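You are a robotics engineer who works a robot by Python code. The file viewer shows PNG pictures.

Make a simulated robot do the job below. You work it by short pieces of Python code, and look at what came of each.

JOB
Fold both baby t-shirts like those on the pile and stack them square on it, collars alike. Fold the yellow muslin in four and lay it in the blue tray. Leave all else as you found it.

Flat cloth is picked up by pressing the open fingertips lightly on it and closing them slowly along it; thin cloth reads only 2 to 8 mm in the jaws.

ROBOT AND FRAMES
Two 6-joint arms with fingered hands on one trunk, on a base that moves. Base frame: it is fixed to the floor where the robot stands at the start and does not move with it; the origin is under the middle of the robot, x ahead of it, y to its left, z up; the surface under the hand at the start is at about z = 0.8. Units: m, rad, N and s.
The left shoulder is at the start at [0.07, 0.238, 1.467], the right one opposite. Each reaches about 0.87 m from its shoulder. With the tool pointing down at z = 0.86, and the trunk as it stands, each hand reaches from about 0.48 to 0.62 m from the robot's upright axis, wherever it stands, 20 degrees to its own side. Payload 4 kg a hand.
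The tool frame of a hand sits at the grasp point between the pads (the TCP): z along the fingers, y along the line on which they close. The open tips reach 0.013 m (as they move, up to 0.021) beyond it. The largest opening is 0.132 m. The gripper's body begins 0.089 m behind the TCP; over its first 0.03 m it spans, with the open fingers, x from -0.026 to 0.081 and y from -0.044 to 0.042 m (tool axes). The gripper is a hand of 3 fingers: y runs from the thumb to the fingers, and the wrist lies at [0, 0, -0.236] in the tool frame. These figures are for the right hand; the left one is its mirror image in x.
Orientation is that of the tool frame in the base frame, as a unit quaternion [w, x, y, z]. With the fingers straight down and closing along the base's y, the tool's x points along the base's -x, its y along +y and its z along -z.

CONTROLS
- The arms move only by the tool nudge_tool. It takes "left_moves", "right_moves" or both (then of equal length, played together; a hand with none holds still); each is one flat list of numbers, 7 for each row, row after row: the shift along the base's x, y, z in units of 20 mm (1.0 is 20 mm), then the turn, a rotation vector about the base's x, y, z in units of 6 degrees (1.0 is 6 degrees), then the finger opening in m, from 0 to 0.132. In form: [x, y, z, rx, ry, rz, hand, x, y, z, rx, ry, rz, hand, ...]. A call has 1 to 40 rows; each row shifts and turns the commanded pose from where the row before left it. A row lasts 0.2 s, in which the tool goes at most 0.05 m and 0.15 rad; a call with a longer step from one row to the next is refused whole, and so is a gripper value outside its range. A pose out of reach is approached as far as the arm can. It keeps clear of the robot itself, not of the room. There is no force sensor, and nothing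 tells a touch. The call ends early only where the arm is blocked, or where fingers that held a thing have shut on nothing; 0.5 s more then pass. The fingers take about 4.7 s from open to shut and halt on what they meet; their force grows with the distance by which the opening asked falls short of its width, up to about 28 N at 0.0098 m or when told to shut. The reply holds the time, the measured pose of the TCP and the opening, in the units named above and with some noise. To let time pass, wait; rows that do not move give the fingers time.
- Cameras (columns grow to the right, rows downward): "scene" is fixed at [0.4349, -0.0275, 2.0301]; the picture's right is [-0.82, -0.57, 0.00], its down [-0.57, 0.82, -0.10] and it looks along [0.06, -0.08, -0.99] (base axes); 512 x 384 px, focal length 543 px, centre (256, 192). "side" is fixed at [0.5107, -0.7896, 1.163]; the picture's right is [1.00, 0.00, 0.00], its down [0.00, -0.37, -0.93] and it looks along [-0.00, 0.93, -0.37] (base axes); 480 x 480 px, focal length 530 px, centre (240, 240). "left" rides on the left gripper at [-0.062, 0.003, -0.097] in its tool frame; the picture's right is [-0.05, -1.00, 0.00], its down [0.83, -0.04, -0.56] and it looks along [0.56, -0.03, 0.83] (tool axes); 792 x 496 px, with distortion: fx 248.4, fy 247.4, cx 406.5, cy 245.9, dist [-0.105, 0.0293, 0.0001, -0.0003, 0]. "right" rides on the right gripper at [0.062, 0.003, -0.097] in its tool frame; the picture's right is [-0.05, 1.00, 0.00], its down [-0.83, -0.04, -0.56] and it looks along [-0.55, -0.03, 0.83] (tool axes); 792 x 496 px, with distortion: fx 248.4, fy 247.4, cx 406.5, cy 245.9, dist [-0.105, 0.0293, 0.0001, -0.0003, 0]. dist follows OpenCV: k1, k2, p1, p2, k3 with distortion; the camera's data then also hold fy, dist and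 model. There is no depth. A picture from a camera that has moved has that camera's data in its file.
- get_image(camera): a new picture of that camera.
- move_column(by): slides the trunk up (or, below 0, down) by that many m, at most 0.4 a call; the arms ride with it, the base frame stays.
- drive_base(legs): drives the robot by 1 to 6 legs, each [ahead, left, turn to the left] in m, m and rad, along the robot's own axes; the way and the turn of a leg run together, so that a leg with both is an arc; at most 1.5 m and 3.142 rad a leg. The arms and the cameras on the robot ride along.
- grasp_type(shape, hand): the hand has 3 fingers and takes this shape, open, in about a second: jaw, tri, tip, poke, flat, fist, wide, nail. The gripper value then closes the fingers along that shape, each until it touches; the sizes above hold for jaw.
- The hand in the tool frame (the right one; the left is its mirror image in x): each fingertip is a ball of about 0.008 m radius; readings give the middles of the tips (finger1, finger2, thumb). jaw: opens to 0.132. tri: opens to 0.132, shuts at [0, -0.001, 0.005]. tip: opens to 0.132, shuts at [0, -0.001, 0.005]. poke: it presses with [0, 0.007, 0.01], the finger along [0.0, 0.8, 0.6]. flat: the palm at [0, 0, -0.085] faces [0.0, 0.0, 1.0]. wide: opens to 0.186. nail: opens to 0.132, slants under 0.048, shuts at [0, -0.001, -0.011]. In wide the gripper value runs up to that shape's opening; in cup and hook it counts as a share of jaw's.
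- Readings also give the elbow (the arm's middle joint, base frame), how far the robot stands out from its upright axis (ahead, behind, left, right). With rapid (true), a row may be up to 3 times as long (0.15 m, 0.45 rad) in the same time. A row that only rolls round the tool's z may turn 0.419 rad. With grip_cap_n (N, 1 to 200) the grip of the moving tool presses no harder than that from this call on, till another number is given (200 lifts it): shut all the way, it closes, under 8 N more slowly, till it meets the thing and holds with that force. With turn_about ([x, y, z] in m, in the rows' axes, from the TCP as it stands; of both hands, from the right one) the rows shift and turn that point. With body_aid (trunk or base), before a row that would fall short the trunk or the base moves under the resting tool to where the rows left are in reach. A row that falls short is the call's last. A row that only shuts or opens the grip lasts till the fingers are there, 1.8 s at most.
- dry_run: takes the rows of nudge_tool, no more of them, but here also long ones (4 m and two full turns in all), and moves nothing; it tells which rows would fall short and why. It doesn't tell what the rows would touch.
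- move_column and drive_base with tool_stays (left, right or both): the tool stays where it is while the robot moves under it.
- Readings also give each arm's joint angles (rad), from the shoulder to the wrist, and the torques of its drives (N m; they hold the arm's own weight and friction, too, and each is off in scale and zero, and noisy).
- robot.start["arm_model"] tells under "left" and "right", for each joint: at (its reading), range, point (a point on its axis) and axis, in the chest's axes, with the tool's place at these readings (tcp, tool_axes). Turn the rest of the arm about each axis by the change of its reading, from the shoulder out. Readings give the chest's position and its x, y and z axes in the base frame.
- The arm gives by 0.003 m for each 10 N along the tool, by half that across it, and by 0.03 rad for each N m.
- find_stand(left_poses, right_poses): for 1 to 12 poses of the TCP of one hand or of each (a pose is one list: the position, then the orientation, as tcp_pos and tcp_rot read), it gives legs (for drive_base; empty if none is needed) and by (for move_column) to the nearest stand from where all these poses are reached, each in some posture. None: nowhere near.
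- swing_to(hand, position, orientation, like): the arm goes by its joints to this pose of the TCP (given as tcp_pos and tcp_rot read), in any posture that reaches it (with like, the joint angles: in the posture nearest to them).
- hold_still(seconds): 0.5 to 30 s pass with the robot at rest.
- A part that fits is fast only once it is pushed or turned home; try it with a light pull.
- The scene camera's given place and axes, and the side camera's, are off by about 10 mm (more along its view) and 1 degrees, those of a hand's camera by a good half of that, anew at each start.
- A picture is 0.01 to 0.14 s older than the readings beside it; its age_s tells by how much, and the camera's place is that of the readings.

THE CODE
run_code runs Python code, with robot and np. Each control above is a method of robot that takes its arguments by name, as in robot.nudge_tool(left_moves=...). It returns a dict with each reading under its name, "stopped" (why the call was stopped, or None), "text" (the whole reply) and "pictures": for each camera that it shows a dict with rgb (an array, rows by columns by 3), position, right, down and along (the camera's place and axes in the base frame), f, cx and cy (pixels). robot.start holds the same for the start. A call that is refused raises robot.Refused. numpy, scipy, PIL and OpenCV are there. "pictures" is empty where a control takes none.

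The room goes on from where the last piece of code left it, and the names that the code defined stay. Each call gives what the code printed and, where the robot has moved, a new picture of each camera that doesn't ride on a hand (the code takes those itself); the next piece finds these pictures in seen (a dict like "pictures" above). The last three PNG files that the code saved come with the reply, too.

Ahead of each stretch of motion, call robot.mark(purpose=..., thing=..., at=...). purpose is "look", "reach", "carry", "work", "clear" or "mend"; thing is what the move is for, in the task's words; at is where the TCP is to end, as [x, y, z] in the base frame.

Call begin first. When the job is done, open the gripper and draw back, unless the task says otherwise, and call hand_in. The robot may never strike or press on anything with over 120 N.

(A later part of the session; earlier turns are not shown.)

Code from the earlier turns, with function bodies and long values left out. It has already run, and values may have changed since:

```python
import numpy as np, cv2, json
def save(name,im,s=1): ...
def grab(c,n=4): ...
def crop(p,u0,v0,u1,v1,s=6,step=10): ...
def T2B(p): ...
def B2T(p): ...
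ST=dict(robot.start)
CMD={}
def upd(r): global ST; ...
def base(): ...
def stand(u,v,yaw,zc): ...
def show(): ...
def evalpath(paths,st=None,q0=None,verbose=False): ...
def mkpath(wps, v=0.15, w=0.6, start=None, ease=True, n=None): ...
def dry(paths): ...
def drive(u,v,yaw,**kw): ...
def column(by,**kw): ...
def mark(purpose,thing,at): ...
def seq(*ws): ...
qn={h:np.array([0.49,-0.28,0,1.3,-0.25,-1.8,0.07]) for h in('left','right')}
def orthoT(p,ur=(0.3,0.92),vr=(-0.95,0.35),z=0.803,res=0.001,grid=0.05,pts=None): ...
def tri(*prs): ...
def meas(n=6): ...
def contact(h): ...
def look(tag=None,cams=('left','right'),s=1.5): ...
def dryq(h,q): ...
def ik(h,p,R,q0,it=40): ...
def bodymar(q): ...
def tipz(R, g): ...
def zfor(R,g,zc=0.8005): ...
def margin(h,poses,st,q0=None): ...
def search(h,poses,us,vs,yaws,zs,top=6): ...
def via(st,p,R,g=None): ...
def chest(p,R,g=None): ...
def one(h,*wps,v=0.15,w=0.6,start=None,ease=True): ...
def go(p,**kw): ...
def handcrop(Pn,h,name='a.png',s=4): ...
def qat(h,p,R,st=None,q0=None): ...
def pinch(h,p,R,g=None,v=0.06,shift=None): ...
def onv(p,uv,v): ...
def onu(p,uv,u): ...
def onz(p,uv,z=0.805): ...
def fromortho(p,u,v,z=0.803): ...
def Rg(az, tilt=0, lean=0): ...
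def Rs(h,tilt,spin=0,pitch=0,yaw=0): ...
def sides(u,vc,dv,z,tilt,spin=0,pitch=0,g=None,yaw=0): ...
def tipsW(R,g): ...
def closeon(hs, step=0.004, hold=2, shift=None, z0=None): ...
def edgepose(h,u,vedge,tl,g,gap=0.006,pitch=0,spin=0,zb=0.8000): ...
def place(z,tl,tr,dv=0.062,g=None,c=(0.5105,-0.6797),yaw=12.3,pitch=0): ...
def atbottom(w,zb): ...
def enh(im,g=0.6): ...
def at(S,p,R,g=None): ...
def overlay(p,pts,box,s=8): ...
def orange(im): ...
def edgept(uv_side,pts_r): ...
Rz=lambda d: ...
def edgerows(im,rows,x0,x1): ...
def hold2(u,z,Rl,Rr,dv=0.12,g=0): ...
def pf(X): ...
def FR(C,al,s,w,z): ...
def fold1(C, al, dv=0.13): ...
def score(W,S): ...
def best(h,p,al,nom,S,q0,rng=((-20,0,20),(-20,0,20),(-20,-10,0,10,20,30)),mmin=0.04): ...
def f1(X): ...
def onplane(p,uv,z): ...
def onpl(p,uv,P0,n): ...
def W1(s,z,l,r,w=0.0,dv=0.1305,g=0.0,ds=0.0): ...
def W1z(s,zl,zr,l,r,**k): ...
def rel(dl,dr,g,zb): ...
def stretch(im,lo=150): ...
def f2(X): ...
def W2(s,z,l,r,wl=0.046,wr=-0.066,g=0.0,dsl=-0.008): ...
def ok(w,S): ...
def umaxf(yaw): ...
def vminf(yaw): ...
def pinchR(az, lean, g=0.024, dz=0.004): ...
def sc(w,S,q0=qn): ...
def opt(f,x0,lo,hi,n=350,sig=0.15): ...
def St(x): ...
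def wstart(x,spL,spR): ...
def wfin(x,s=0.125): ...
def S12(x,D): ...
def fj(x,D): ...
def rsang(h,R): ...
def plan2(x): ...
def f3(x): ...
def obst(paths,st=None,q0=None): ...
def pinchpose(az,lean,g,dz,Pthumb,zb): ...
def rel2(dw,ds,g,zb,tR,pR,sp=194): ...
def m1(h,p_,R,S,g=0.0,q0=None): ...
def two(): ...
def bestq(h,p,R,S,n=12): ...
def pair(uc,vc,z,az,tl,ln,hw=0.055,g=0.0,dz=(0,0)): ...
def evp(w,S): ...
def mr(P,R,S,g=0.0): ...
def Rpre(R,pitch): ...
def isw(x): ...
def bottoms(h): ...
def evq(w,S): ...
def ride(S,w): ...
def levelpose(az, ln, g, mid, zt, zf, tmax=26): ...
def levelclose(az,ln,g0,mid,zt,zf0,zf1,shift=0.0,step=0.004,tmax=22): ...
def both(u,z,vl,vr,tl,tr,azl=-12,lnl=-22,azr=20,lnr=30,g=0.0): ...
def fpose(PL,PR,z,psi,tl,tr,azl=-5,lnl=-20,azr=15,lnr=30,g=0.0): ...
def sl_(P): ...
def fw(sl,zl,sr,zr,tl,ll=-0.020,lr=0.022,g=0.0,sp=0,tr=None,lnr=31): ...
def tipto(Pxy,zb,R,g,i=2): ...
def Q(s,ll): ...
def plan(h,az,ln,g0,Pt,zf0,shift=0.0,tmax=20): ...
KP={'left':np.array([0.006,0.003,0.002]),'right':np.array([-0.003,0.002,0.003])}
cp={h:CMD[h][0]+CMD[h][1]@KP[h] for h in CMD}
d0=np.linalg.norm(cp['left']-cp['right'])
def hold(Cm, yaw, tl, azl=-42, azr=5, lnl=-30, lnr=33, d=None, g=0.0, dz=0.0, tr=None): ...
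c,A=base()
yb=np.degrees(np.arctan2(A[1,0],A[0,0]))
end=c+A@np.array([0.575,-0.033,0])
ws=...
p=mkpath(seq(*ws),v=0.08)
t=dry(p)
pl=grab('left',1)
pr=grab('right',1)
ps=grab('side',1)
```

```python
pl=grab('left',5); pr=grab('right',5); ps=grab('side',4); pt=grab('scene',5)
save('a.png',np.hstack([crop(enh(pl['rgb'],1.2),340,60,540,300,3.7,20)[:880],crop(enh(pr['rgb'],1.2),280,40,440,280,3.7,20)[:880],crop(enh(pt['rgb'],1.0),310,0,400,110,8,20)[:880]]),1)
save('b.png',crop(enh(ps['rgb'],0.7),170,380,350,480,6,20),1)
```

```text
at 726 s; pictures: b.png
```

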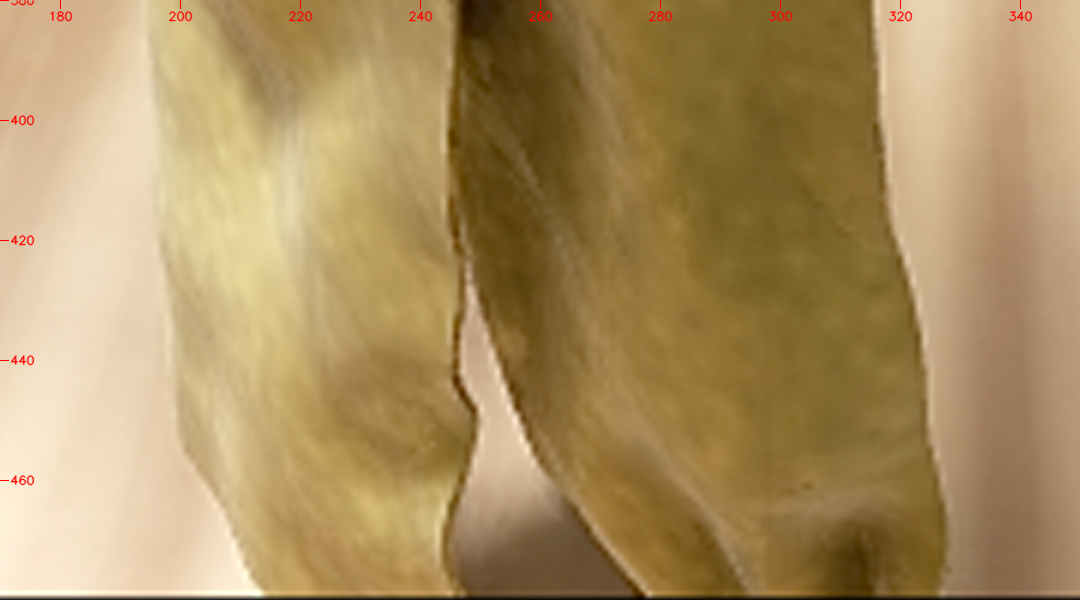

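```python
show()
print(base())
import inspect
ps=grab('side',3); pc=grab('scene',3)
save('b.png',ps['rgb'],2)
save('c.png',pc['rgb'],2)
look()
```

```text
t 725.0 chest [-0.008 -0.573  1.319] yaw 19.6 travel [-0.765, 0.175] out [0.62, 0.26, 0.3, 0.3]
left [ 0.5222 -0.366   1.1433] err [0.4 0.  0.6] rot err 0.006 w 0.0 tips [[-0.012, -0.0056, 0.0005], [0.0121, 0.0093, 0.0049], [-0.0002, -0.0019, 0.0014]] 
   q [0.653, -0.18, 0.0, 1.761, 0.681, -1.951, -0.044] tau [13.4, -3.36, -0.23, 3.8, 0.55, 0.34, 0.03]
right [ 0.558  -0.4603  1.1432] err [ 0.  -1.   0.3] rot err 0.005 w 0.0029 tips [[0.0117, 0.0069, 0.0034], [-0.0118, 0.0076, 0.0039], [-0.0003, -0.0035, 0.0015]] 
   q [0.55, -0.166, 0.0, 2.021, 0.391, -1.95, 0.389] tau [13.27, -2.59, -0.66, 5.01, 0.34, 0.57, 0.12]
(array([-0.00835805, -0.57309373,  1.3194    ]), array([[ 9.42104075e-01, -3.35266986e-01,  2.81013363e-03],
       [ 3.35266986e-01,  9.42104075e-01,  9.34424399e-04],
       [-3.00000000e-03,  1.00000000e-04,  1.00000000e+00]]))
at 726 s; pictures: b.png, c.png, a.png
```

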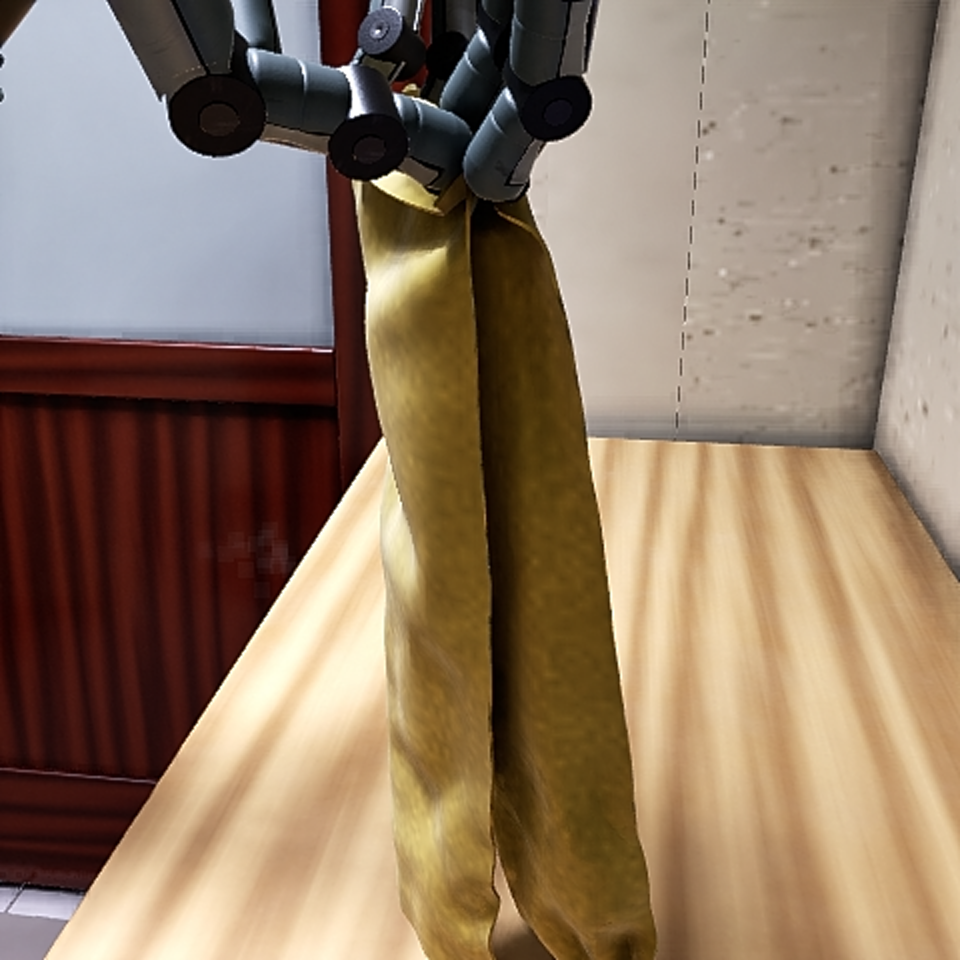

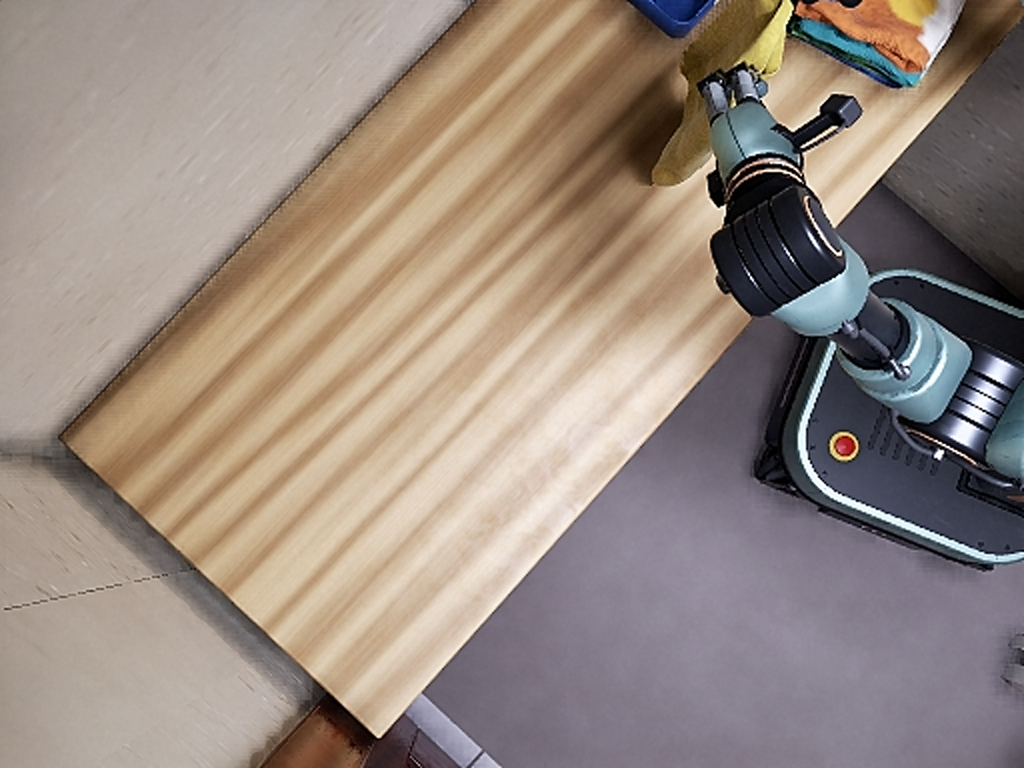

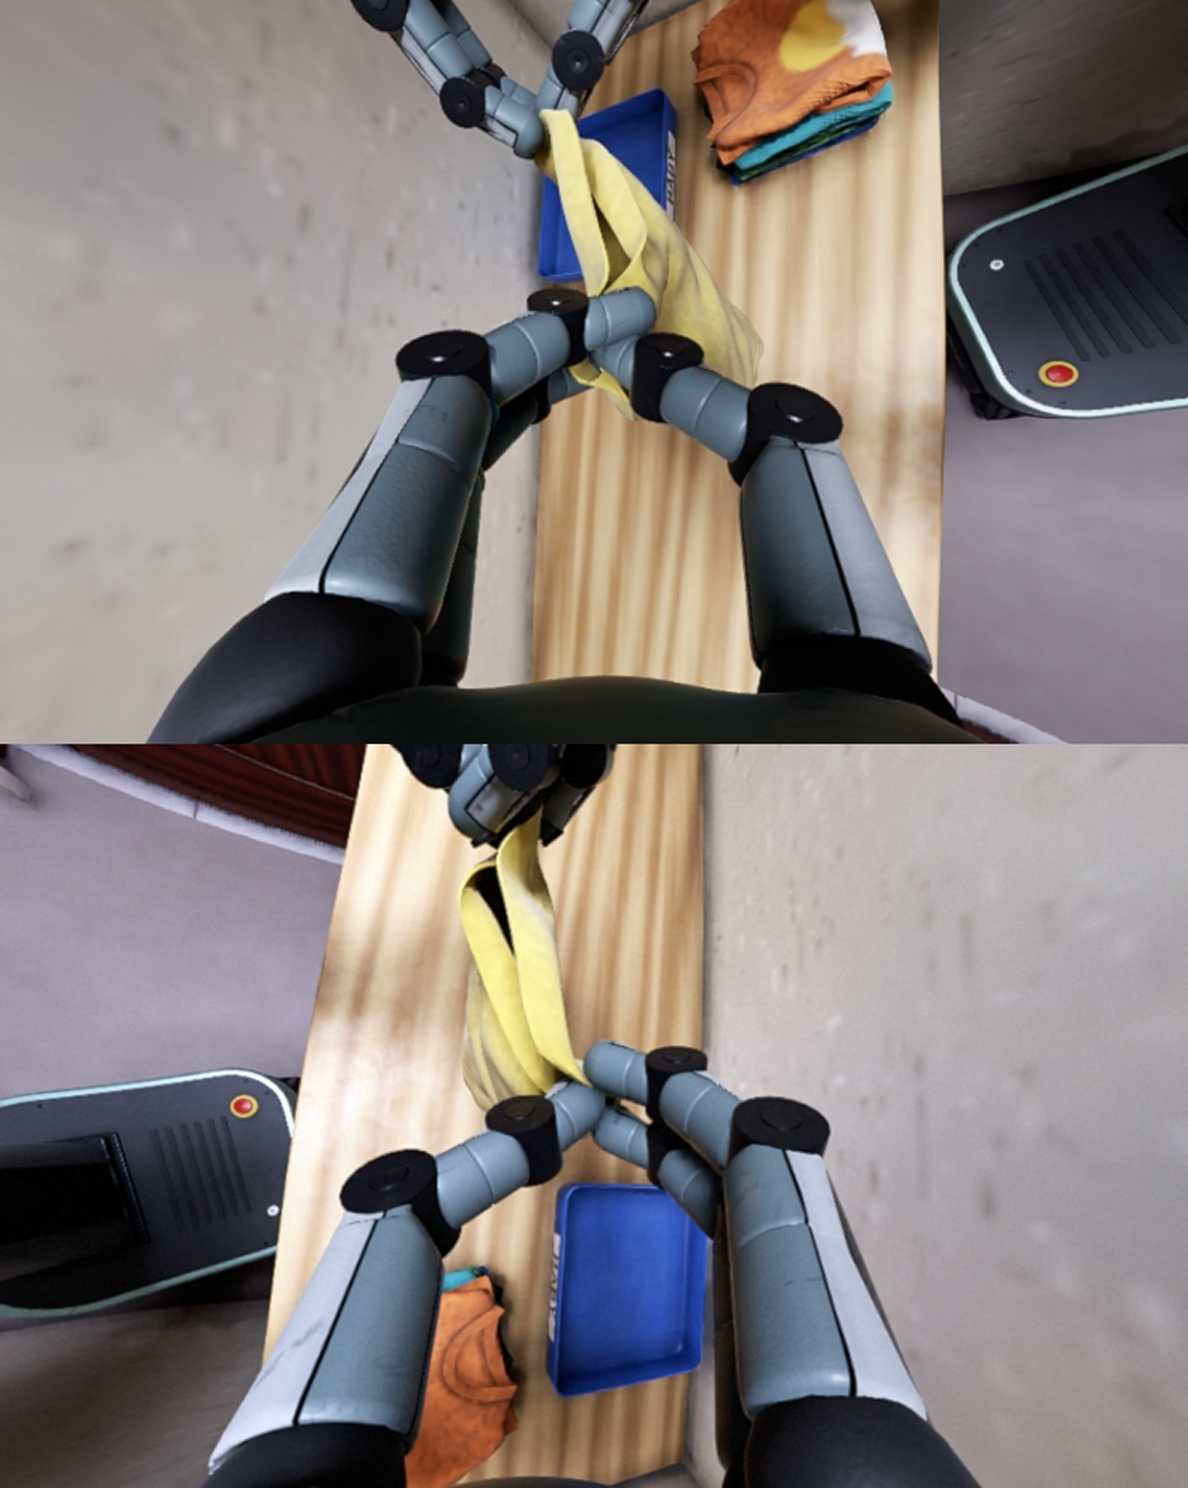

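```python
mark('carry','yellow muslin',(0.68,-0.625,1.14))
r=drive(0.10,-0.592,0)
print(r['stopped'])
show()
import time
time.sleep(1.5)
ps=grab('side',3)
save('b.png',ps['rgb'],2)
look()
print({h:np.round(CMD[h][0]+CMD[h][1]@KP[h],4) for h in CMD})
```

```text
None
t 727.7 chest [ 0.106 -0.593  1.319] yaw 0.0 travel [-0.765, 0.175] out [0.62, 0.26, 0.3, 0.3]
left [ 0.6748 -0.5751  1.143 ] err [0. 0. 0.] rot err 0.000 w 0.0 tips [[-0.012, -0.0056, 0.0005], [0.0121, 0.0093, 0.0049], [-0.0002, -0.0019, 0.0014]] 
   q [0.648, -0.178, 0.0, 1.768, 0.681, -1.948, -0.047] tau [13.13, -3.98, -0.42, 3.45, 0.54, 0.26, 0.1]
right [ 0.6775 -0.676   1.143 ] err [0. 0. 0.] rot err 0.000 w 0.0029 tips [[0.0117, 0.0069, 0.0034], [-0.0118, 0.0076, 0.0039], [-0.0003, -0.0035, 0.0015]] 
   q [0.545, -0.162, 0.0, 2.025, 0.403, -1.939, 0.394] tau [12.5, -3.11, -0.13, 4.68, 0.29, 0.45, 0.07]
{'left': array([ 0.6811, -0.5735,  1.1404]), 'right': array([ 0.681 , -0.6774,  1.1401])}
at 730 s; pictures: scene, side, b.png, a.png
```

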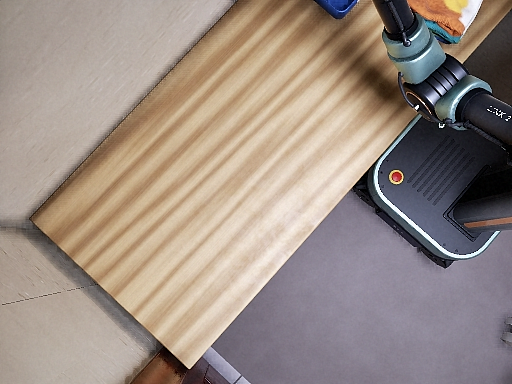

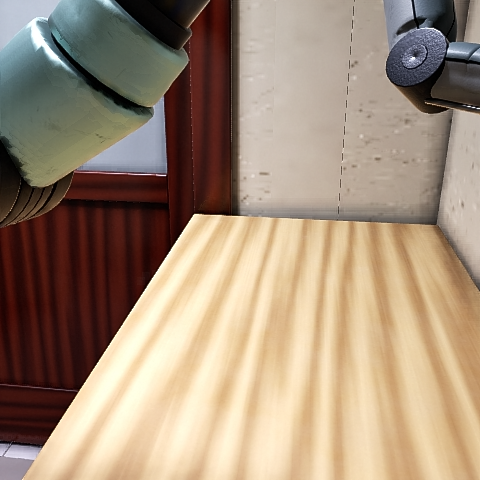

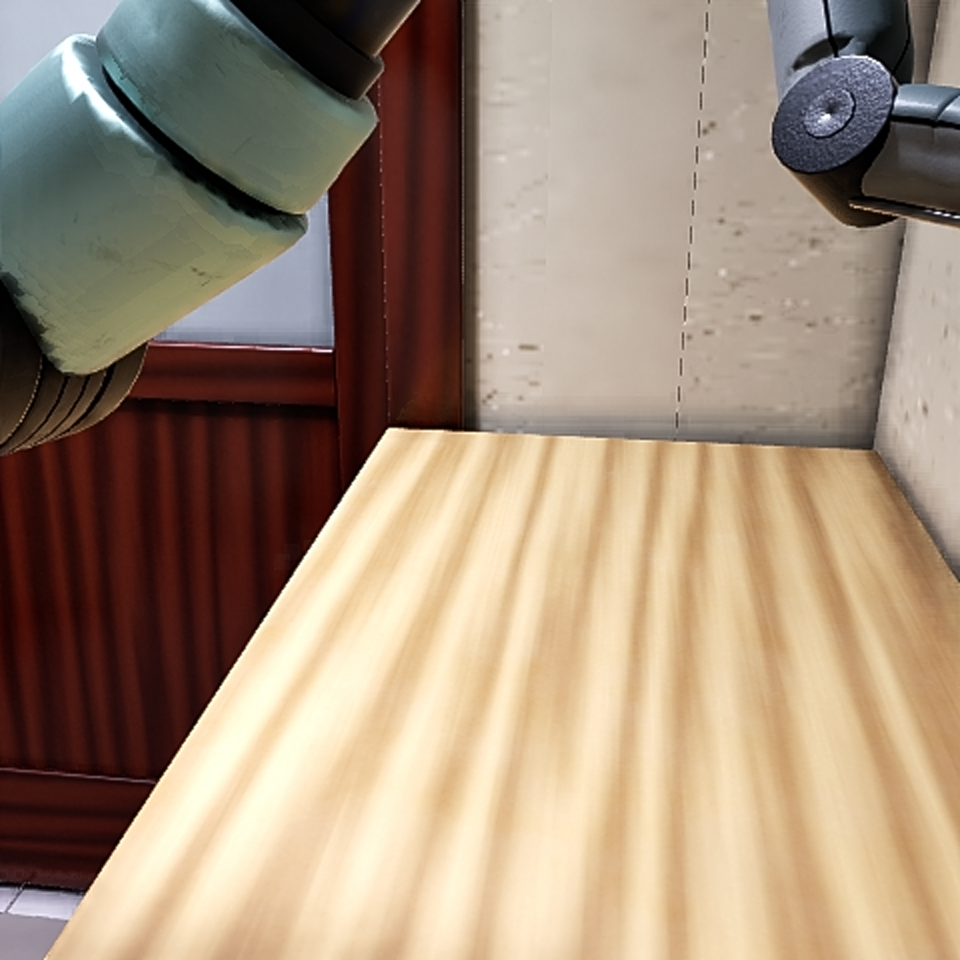

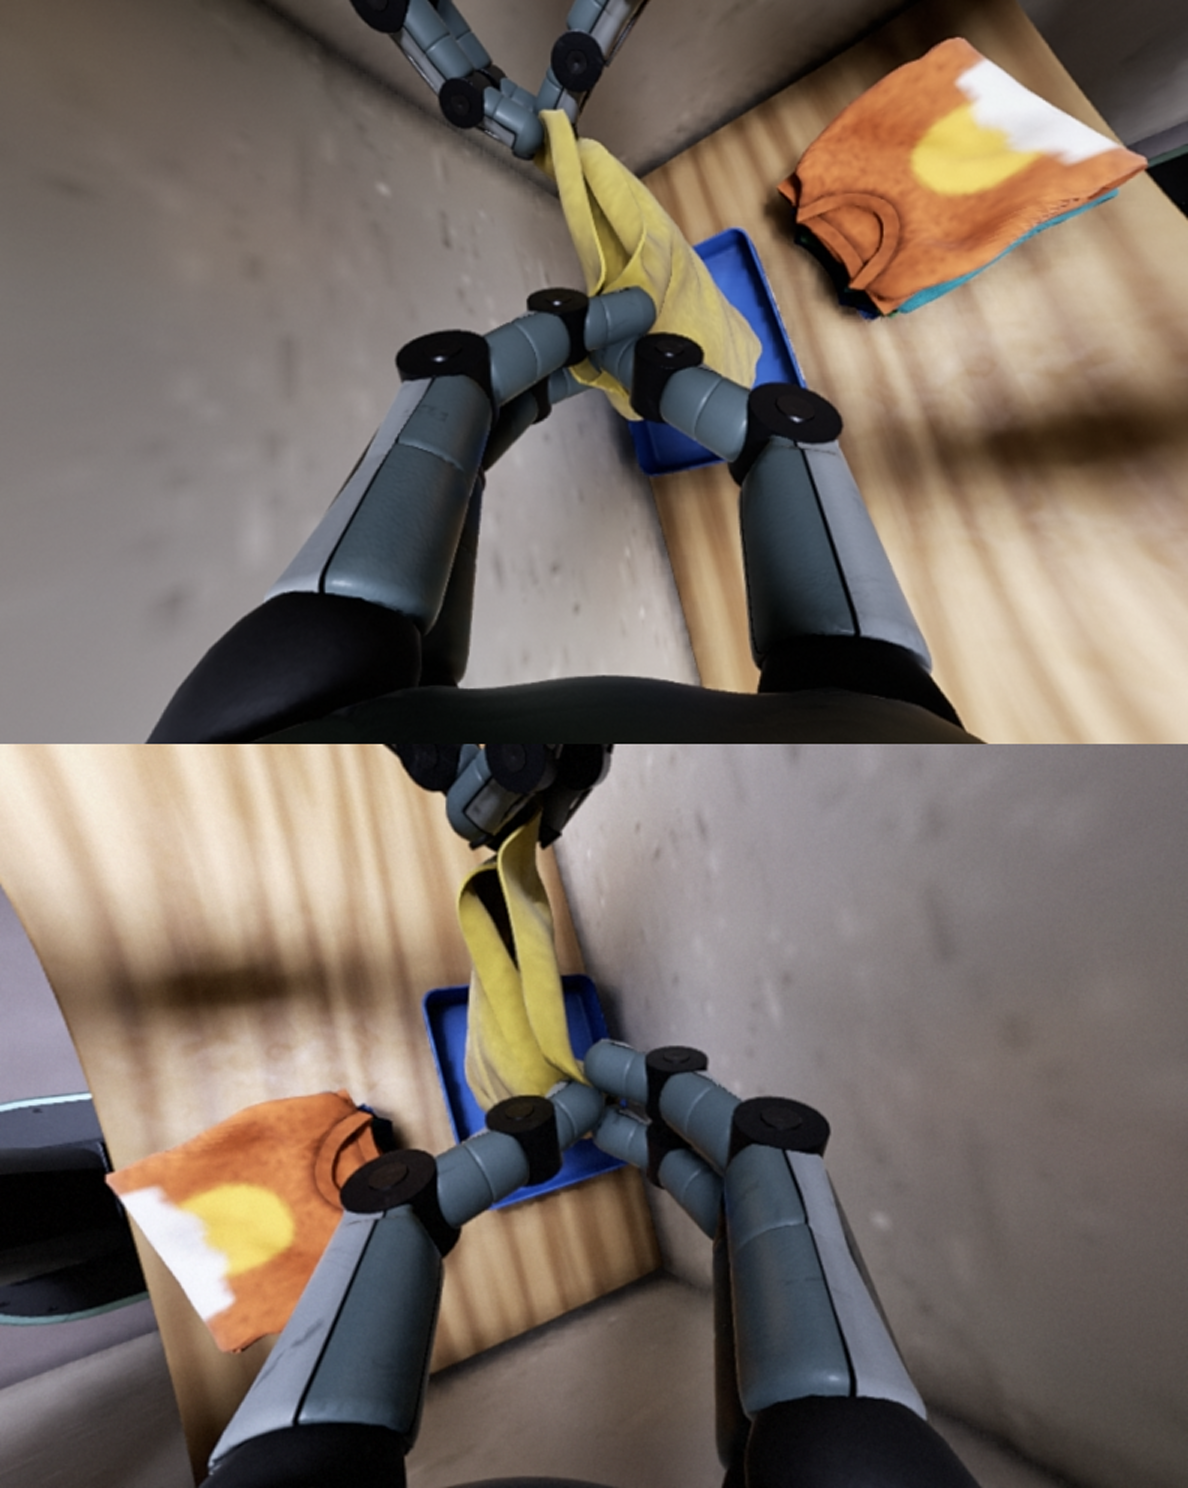

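```python
pl=grab('left',6); pr=grab('right',6)
a=crop(pl,370,130,570,330,4,20); b=crop(pr,260,130,460,330,4,20)
print(type(a), getattr(a,'shape',None))
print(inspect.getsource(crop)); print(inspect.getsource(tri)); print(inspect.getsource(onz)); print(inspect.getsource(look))
save('a.png',a,1); save('b.png',b,1)
print(pl['position'],pr['position'])
```

```text
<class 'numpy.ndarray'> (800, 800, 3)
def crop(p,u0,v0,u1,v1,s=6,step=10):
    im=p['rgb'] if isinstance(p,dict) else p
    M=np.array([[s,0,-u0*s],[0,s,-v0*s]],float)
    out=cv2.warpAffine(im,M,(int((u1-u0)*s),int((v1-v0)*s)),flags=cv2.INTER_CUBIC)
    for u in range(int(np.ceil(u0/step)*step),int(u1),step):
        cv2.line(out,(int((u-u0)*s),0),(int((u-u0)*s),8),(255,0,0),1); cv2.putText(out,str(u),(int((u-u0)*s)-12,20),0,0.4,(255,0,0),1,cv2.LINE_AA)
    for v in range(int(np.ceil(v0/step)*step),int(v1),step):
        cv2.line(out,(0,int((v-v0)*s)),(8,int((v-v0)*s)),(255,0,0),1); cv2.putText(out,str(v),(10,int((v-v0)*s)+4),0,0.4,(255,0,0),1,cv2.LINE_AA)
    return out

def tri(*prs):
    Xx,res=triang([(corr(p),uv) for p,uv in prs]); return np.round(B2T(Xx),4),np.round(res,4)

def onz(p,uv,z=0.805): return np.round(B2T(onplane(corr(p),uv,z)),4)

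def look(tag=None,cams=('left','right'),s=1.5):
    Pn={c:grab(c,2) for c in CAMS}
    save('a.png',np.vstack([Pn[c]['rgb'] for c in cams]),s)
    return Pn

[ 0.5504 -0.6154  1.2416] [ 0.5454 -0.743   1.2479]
at 730 s; pictures: a.png, b.png
```

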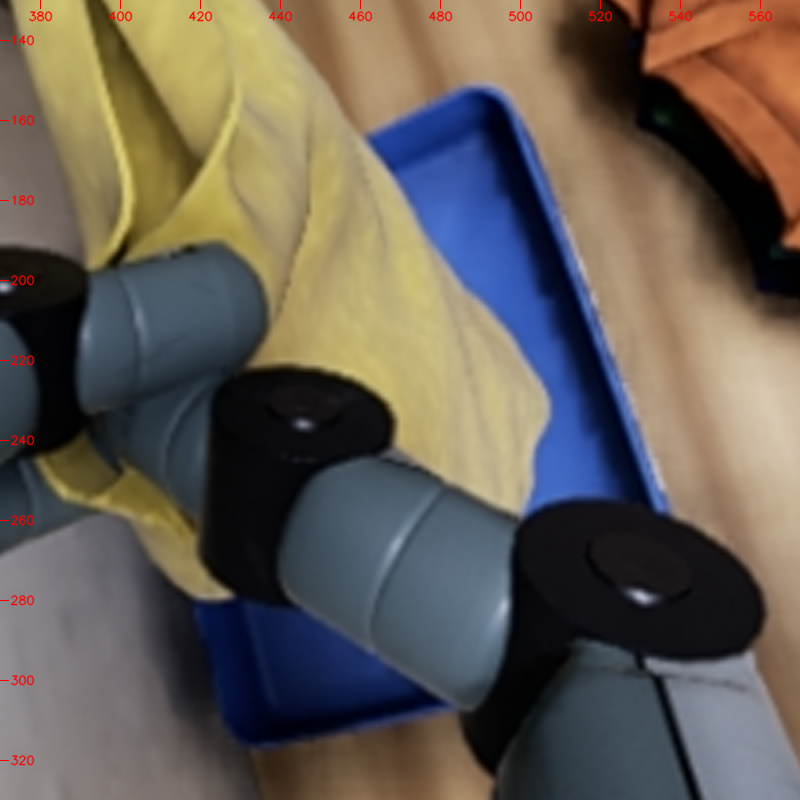

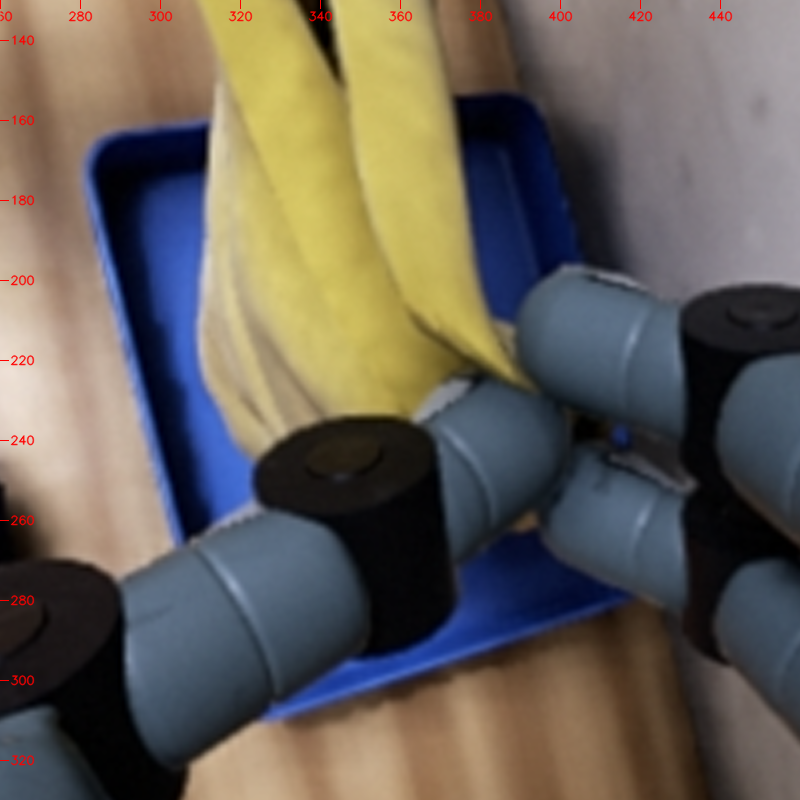

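```python
for z in (0.865,0.875,0.885):
    print(z,'L',[tuple(onz(pl,uv,z)[:2]) for uv in [(486,201),(497,212),(507,230),(503,245),(502,258)]])
    print(z,'R',[tuple(onz(pr,uv,z)[:2]) for uv in [(311,180),(309,212),(313,228),(322,243)]])
print(tri((pl,(507,230)),(pr,(309,212))))
print('rim',[tuple(onz(pl,uv,0.85)[:2]) for uv in [(497,156),(536,256),(490,151),(462,163),(430,316),(483,307)]],[tuple(onz(pr,uv,0.85)[:2]) for uv in [(281,172),(303,265),(290,163),(390,153),(327,310),(415,280)]])
print(B2T(pl['position']),B2T(pr['position']))
```

```text
0.865 L [(np.float64(0.6841), np.float64(-0.6652)), (np.float64(0.6743), np.float64(-0.6425)), (np.float64(0.6695), np.float64(-0.6117)), (np.float64(0.6818), np.float64(-0.5928)), (np.float64(0.6891), np.float64(-0.5751))]
0.865 R [(np.float64(0.6856), np.float64(-0.549)), (np.float64(0.6711), np.float64(-0.5967)), (np.float64(0.6707), np.float64(-0.6214)), (np.float64(0.6777), np.float64(-0.6463))]
0.875 L [(np.float64(0.6824), np.float64(-0.6619)), (np.float64(0.6729), np.float64(-0.6398)), (np.float64(0.6682), np.float64(-0.6099)), (np.float64(0.6802), np.float64(-0.5914)), (np.float64(0.6873), np.float64(-0.5743))]
0.875 R [(np.float64(0.6843), np.float64(-0.5523)), (np.float64(0.6701), np.float64(-0.5988)), (np.float64(0.6698), np.float64(-0.6229)), (np.float64(0.6766), np.float64(-0.6471))]
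0.885 L [(np.float64(0.6807), np.float64(-0.6586)), (np.float64(0.6715), np.float64(-0.6372)), (np.float64(0.667), np.float64(-0.608)), (np.float64(0.6786), np.float64(-0.5901)), (np.float64(0.6855), np.float64(-0.5734))]
0.885 R [(np.float64(0.683), np.float64(-0.5556)), (np.float64(0.6692), np.float64(-0.6009)), (np.float64(0.6689), np.float64(-0.6243)), (np.float64(0.6755), np.float64(-0.6479))]
(array([ 0.6662, -0.6047,  0.9025]), array([0.0014, 0.0014]))
rim [(np.float64(0.6465), np.float64(-0.7324)), (np.float64(0.6454), np.float64(-0.5646)), (np.float64(0.6535), np.float64(-0.7459)), (np.float64(0.7024), np.float64(-0.7497)), (np.float64(0.8375), np.float64(-0.5167)), (np.float64(0.7423), np.float64(-0.5123))] [(np.float64(0.647), np.float64(-0.5245)), (np.float64(0.6438), np.float64(-0.6706)), (np.float64(0.663), np.float64(-0.5122)), (np.float64(0.834), np.float64(-0.5143)), (np.float64(0.6594), np.float64(-0.747)), (np.float64(0.8155), np.float64(-0.7473))]
[ 0.61847472 -0.54694272  1.2416    ] [ 0.62840407 -0.67425402  1.2479    ]
at 730 s; pictures: none, as the robot has not moved
```

```python
qc={h:np.array(ST[h+'_joint angles']) for h in ('left','right')}
S0=base()
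print({h:[j['range'] for j in robot.start['arm_model'][h]['joints']] if 'joints' in robot.start['arm_model'][h] else list(robot.start['arm_model'][h].keys()) for h in ('left','right')})
for (u,z) in [(0.60,1.135),(0.60,1.10),(0.62,1.135),(0.62,1.10),(0.66,1.07),(0.72,1.02),(0.78,0.97),(0.80,0.95),(0.80,0.92),(0.81,0.93)]:
    for tl,tr in [(40,32),(35,28),(28,22),(22,15)]:
        w=hold((u,-0.627,z),0,tl,tr=tr)
        e,q=evalpath({h:[w[h]] for h in w})
        print((u,z),(tl,tr),{k:float(v) for k,v in e.items()})
```

```text
{'left': ['at', 'range', 'point', 'axis', 'slides', 'tcp', 'tool_axes'], 'right': ['at', 'range', 'point', 'axis', 'slides', 'tcp', 'tool_axes']}
(0.6, 1.135) (40, 32) {'err': 0.0353, 'marL': -0.08, 'marR': -0.08, 'dq': 0.0, 'arms': 0.054, 'wall': 0.02, 'table': 0.182}
(0.6, 1.135) (35, 28) {'err': 0.0654, 'marL': -0.05, 'marR': -0.01, 'dq': 0.0, 'arms': 0.047, 'wall': 0.02, 'table': 0.186}
(0.6, 1.135) (28, 22) {'err': 0.1045, 'marL': -0.02, 'marR': 0.0, 'dq': 0.0, 'arms': 0.036, 'wall': 0.02, 'table': 0.196}
(0.6, 1.135) (22, 15) {'err': 0.1351, 'marL': 0.0, 'marR': 0.0, 'dq': 0.0, 'arms': 0.023, 'wall': 0.02, 'table': 0.21}
(0.6, 1.1) (40, 32) {'err': 0.0079, 'marL': -0.1, 'marR': -0.11, 'dq': 0.0, 'arms': 0.057, 'wall': 0.02, 'table': 0.168}
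(0.6, 1.1) (35, 28) {'err': 0.0392, 'marL': -0.09, 'marR': -0.05, 'dq': 0.0, 'arms': 0.053, 'wall': 0.02, 'table': 0.172}
(0.6, 1.1) (28, 22) {'err': 0.08, 'marL': -0.06, 'marR': 0.0, 'dq': 0.0, 'arms': 0.044, 'wall': 0.02, 'table': 0.18}
(0.6, 1.1) (22, 15) {'err': 0.112, 'marL': -0.03, 'marR': 0.0, 'dq': 0.0, 'arms': 0.033, 'wall': 0.02, 'table': 0.192}
(0.62, 1.135) (40, 32) {'err': 0.0189, 'marL': -0.04, 'marR': -0.04, 'dq': 0.0, 'arms': 0.055, 'wall': 0.02, 'table': 0.185}
(0.62, 1.135) (35, 28) {'err': 0.0481, 'marL': -0.01, 'marR': 0.0, 'dq': 0.0, 'arms': 0.049, 'wall': 0.02, 'table': 0.191}
(0.62, 1.135) (28, 22) {'err': 0.086, 'marL': 0.0, 'marR': 0.0, 'dq': 0.0, 'arms': 0.038, 'wall': 0.02, 'table': 0.202}
(0.62, 1.135) (22, 15) {'err': 0.1155, 'marL': 0.0, 'marR': 0.0, 'dq': 0.0, 'arms': 0.026, 'wall': 0.02, 'table': 0.216}
(0.62, 1.1) (40, 32) {'err': 0.0002, 'marL': -0.06, 'marR': -0.07, 'dq': 0.0, 'arms': 0.058, 'wall': 0.02, 'table': 0.171}
(0.62, 1.1) (35, 28) {'err': 0.0235, 'marL': -0.04, 'marR': -0.01, 'dq': 0.0, 'arms': 0.055, 'wall': 0.02, 'table': 0.176}
(0.62, 1.1) (28, 22) {'err': 0.0627, 'marL': -0.02, 'marR': 0.0, 'dq': 0.0, 'arms': 0.046, 'wall': 0.02, 'table': 0.185}
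(0.62, 1.1) (22, 15) {'err': 0.0932, 'marL': -0.0, 'marR': 0.0, 'dq': 0.0, 'arms': 0.035, 'wall': 0.02, 'table': 0.199}
(0.66, 1.07) (40, 32) {'err': 0.0001, 'marL': 0.01, 'marR': -0.01, 'dq': 0.0, 'arms': 0.059, 'wall': 0.02, 'table': 0.171}
(0.66, 1.07) (35, 28) {'err': 0.0, 'marL': 0.02, 'marR': 0.04, 'dq': 0.0, 'arms': 0.058, 'wall': 0.02, 'table': 0.177}
(0.66, 1.07) (28, 22) {'err': 0.0091, 'marL': 0.0, 'marR': 0.07, 'dq': 0.0, 'arms': 0.055, 'wall': 0.02, 'table': 0.188}
(0.66, 1.07) (22, 15) {'err': 0.0366, 'marL': 0.0, 'marR': 0.0, 'dq': 0.0, 'arms': 0.049, 'wall': 0.02, 'table': 0.202}
(0.72, 1.02) (40, 32) {'err': 0.0, 'marL': 0.09, 'marR': 0.07, 'dq': 0.0, 'arms': 0.058, 'wall': 0.02, 'table': 0.178}
(0.72, 1.02) (35, 28) {'err': 0.0, 'marL': 0.11, 'marR': 0.1, 'dq': 0.0, 'arms': 0.058, 'wall': 0.02, 'table': 0.186}
(0.72, 1.02) (28, 22) {'err': 0.0, 'marL': 0.12, 'marR': 0.15, 'dq': 0.0, 'arms': 0.057, 'wall': 0.02, 'table': 0.199}
(0.72, 1.02) (22, 15) {'err': 0.0, 'marL': 0.13, 'marR': 0.19, 'dq': 0.0, 'arms': 0.057, 'wall': 0.02, 'table': 0.216}
(0.78, 0.97) (40, 32) {'err': 0.0001, 'marL': 0.18, 'marR': 0.14, 'dq': 0.0, 'arms': 0.058, 'wall': 0.02, 'table': 0.196}
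(0.78, 0.97) (35, 28) {'err': 0.0001, 'marL': 0.19, 'marR': 0.17, 'dq': 0.0, 'arms': 0.058, 'wall': 0.02, 'table': 0.201}
(0.78, 0.97) (28, 22) {'err': 0.0002, 'marL': 0.19, 'marR': 0.21, 'dq': 0.0, 'arms': 0.058, 'wall': 0.02, 'table': 0.206}
(0.78, 0.97) (22, 15) {'err': 0.0, 'marL': 0.2, 'marR': 0.24, 'dq': 0.0, 'arms': 0.057, 'wall': 0.02, 'table': 0.21}
(0.8, 0.95) (40, 32) {'err': 0.0001, 'marL': 0.21, 'marR': 0.16, 'dq': 0.0, 'arms': 0.058, 'wall': 0.02, 'table': 0.176}
(0.8, 0.95) (35, 28) {'err': 0.0, 'marL': 0.21, 'marR': 0.19, 'dq': 0.0, 'arms': 0.058, 'wall': 0.02, 'table': 0.181}
(0.8, 0.95) (28, 22) {'err': 0.0012, 'marL': 0.15, 'marR': 0.23, 'dq': 0.0, 'arms': 0.058, 'wall': 0.02, 'table': 0.186}
(0.8, 0.95) (22, 15) {'err': 0.0227, 'marL': 0.0, 'marR': 0.26, 'dq': 0.0, 'arms': 0.068, 'wall': 0.02, 'table': 0.191}
(0.8, 0.92) (40, 32) {'err': 0.0, 'marL': 0.21, 'marR': 0.16, 'dq': 0.0, 'arms': 0.058, 'wall': 0.02, 'table': 0.146}
(0.8, 0.92) (35, 28) {'err': 0.0001, 'marL': 0.22, 'marR': 0.19, 'dq': 0.0, 'arms': 0.058, 'wall': 0.02, 'table': 0.151}
(0.8, 0.92) (28, 22) {'err': 0.0107, 'marL': 0.21, 'marR': 0.23, 'dq': 0.0, 'arms': 0.065, 'wall': 0.02, 'table': 0.157}
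(0.8, 0.92) (22, 15) {'err': 0.0331, 'marL': 0.1, 'marR': 0.26, 'dq': 0.0, 'arms': 0.071, 'wall': 0.02, 'table': 0.161}
(0.81, 0.93) (40, 32) {'err': 0.0, 'marL': 0.22, 'marR': 0.18, 'dq': 0.0, 'arms': 0.058, 'wall': 0.02, 'table': 0.156}
(0.81, 0.93) (35, 28) {'err': 0.0002, 'marL': 0.23, 'marR': 0.2, 'dq': 0.0, 'arms': 0.058, 'wall': 0.02, 'table': 0.161}
(0.81, 0.93) (28, 22) {'err': 0.0205, 'marL': 0.0, 'marR': 0.24, 'dq': 0.0, 'arms': 0.067, 'wall': 0.02, 'table': 0.167}
(0.81, 0.93) (22, 15) {'err': 0.0379, 'marL': 0.13, 'marR': 0.27, 'dq': 0.0, 'arms': 0.072, 'wall': 0.02, 'table': 0.171}
at 730 s; pictures: none, as the robot has not moved
```

```python
V=-0.630
ws=seq(hold((0.672,-0.628,1.112),0,39,tr=31),hold((0.667,V,1.083),0,37,tr=29),hold((0.677,V,1.067),0,35,tr=27),hold((0.705,V,1.057),0,32,tr=25),hold((0.745,V,1.044),0,28,tr=21))
p=mkpath(ws,v=0.06)
print(evalpath(p)[0],obst(p)); print(dry(p))
mark('work','yellow muslin',(0.745,V,1.044))
r=go(p); show()
P=look()
pl=grab('left',6); pr=grab('right',6)
save('b.png',np.hstack([crop(pl,380,100,620,340,3,20),crop(pr,200,100,440,340,3,20)]),1)
```

```text
{'err': np.float64(0.0002), 'marL': np.float64(0.03), 'marR': np.float64(0.06), 'dq': np.float64(0.09), 'arms': np.float64(0.057), 'wall': np.float64(0.02), 'table': np.float64(0.181)} {'pile': 0.115, 'tray': 0.187}
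every row is in reach
left fingertips at the last pose, as now bent (base frame): [[0.654, -0.666, 1.051], [0.681, -0.663, 1.041], [0.665, -0.662, 1.046]]
right fingertips at the last pose, as now bent (base frame): [[0.665, -0.752, 1.053], [0.665, -0.772, 1.04], [0.654, -0.761, 1.046]]
rows 14 {'err': np.float64(0.0002), 'marL': np.float64(0.03), 'marR': np.float64(0.06), 'dq': np.float64(0.09), 'arms': np.float64(0.057), 'wall': np.float64(0.02), 'table': np.float64(0.181)}
t 733.7 chest [ 0.106 -0.592  1.319] yaw 0.0 travel [-0.765, 0.175] out [0.69, 0.26, 0.3, 0.3]
left [ 0.7388 -0.5795  1.0476] err [-0.2  0.3  0.3] rot err 0.006 w 0.0 tips [[-0.012, -0.0056, 0.0005], [0.0121, 0.0093, 0.0049], [-0.0002, -0.0019, 0.0014]] 
   q [0.817, -0.157, 0.0, 1.185, 0.595, -1.801, -0.288] tau [15.57, -3.51, -0.05, 4.38, 0.56, 0.1, 0.05]
right [ 0.742  -0.6802  1.0481] err [0.  0.2 0.7] rot err 0.005 w 0.0029 tips [[0.0117, 0.0069, 0.0034], [-0.0118, 0.0076, 0.0039], [-0.0003, -0.0035, 0.0015]] 
   q [0.637, -0.063, 0.0, 1.538, 0.517, -1.749, 0.257] tau [14.73, -1.76, 0.08, 6.15, 0.4, 0.44, 0.06]
at 734 s; pictures: scene, side, a.png, b.png
```

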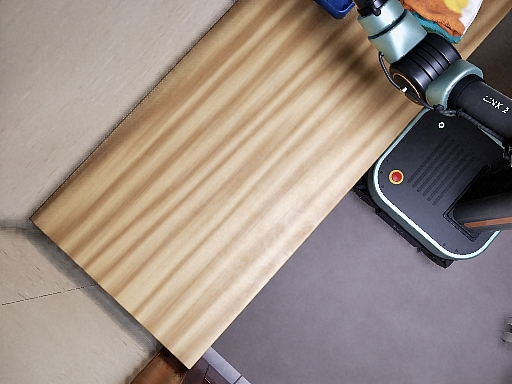

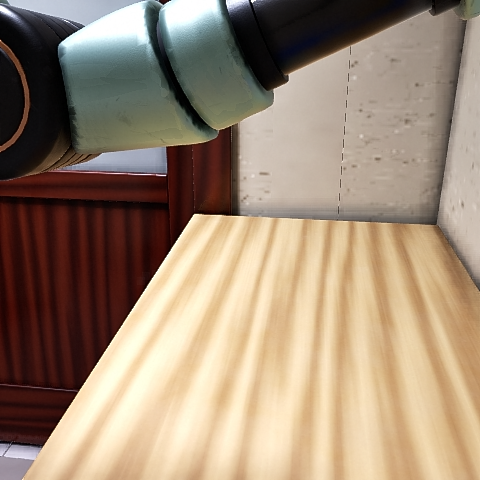

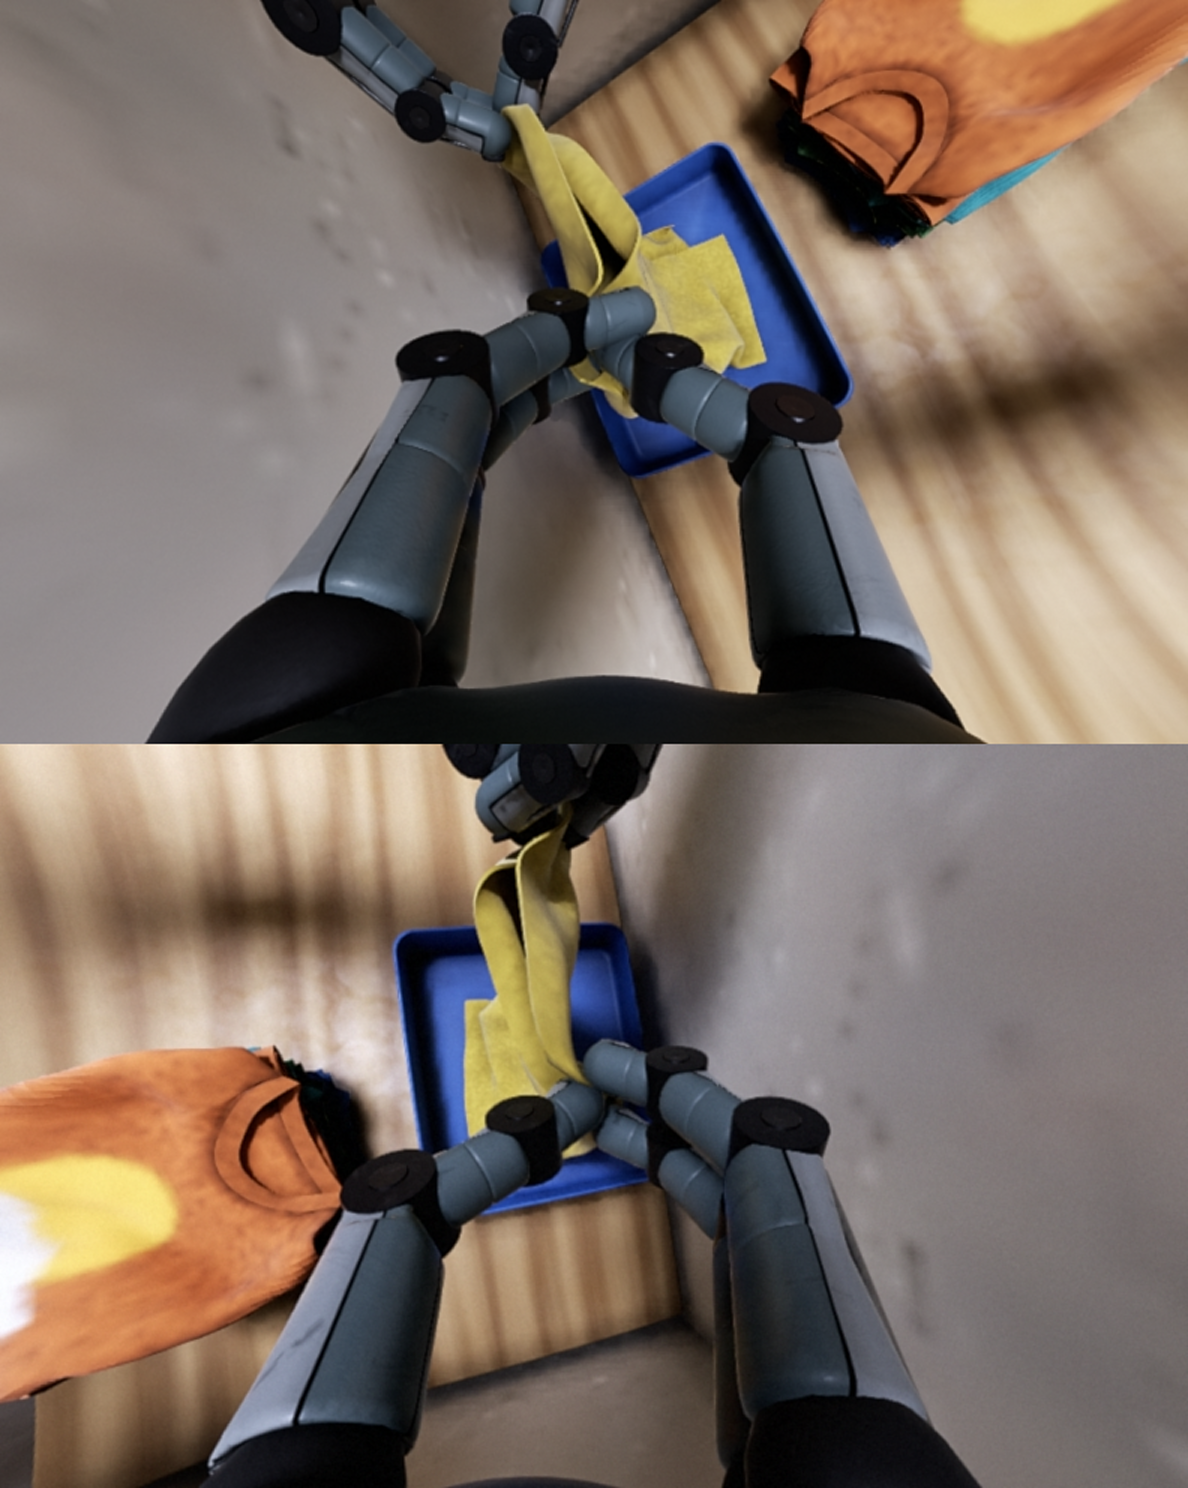

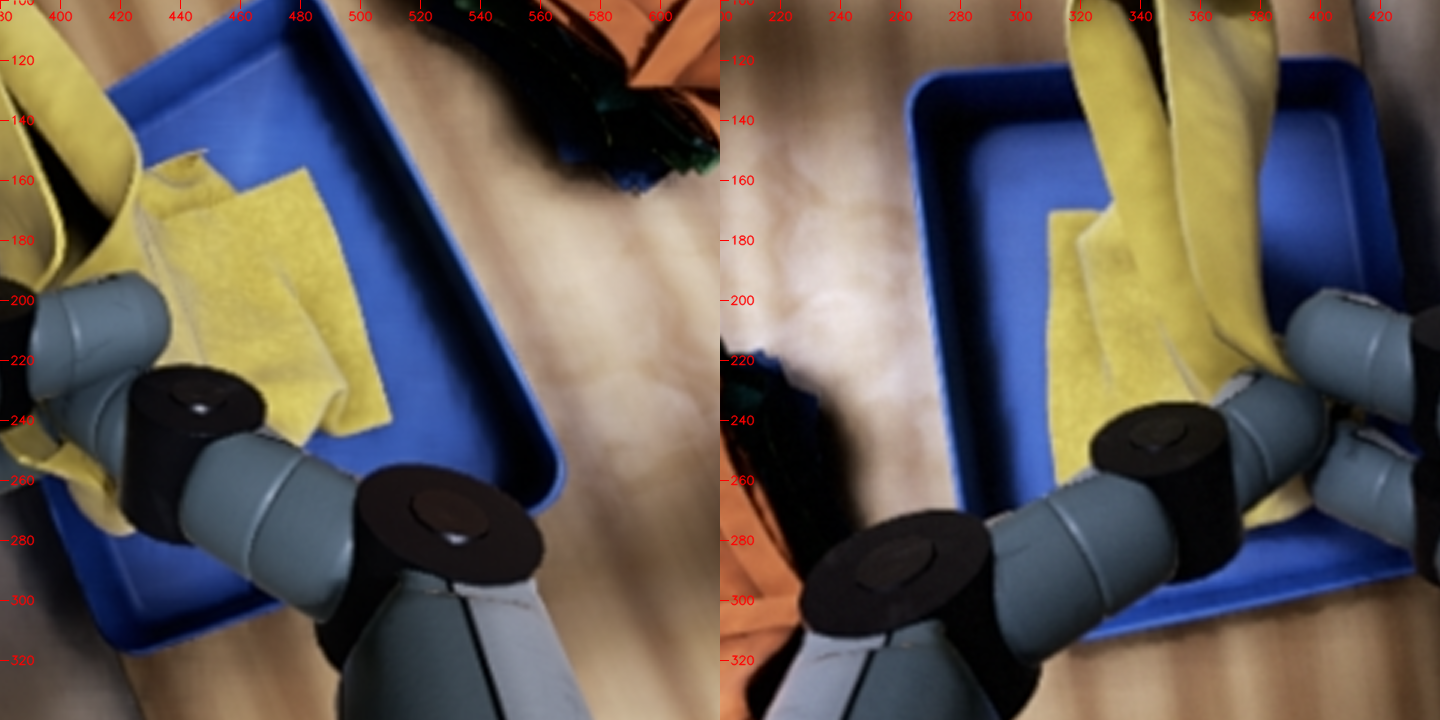

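```python
pl=grab('left',10); pr=grab('right',10)
save('a.png',crop(pl,410,130,530,260,8,10),1)
f=lambda x: tuple(np.round(x[:2],3).tolist())
print('back layer corners',f(onz(pl,(482,156),0.807)),f(onz(pl,(510,241),0.807)),f(onz(pr,(309.5,170),0.807)),f(onz(pr,(312,262),0.807)))
print(tri((pl,(510,241)),(pr,(309.5,170))))
print('fwd corner',[f(onz(pl,uv,0.807)) for uv in [(448.5,150),(459,164),(440,152),(428,158)]])
print('right cam',[f(onz(pr,uv,0.807)) for uv in [(375,276),(396,270)]])
save('b.png',enh(orthoT(pl,(0.62,0.87),(-0.78,-0.48),0.807,0.0004,0.02),0.9) if True else None,1)
```

```text
back layer corners (0.68, -0.685) (0.697, -0.563) (0.695, -0.559) (0.68, -0.685)
(array([ 0.6962, -0.5632,  0.8184]), array([0.0008, 0.0008]))
fwd corner [(0.717, -0.718), (0.713, -0.691), (0.729, -0.722), (0.749, -0.723)]
right cam [(0.76, -0.72), (0.792, -0.717)]
at 734 s; pictures: a.png, b.png
```

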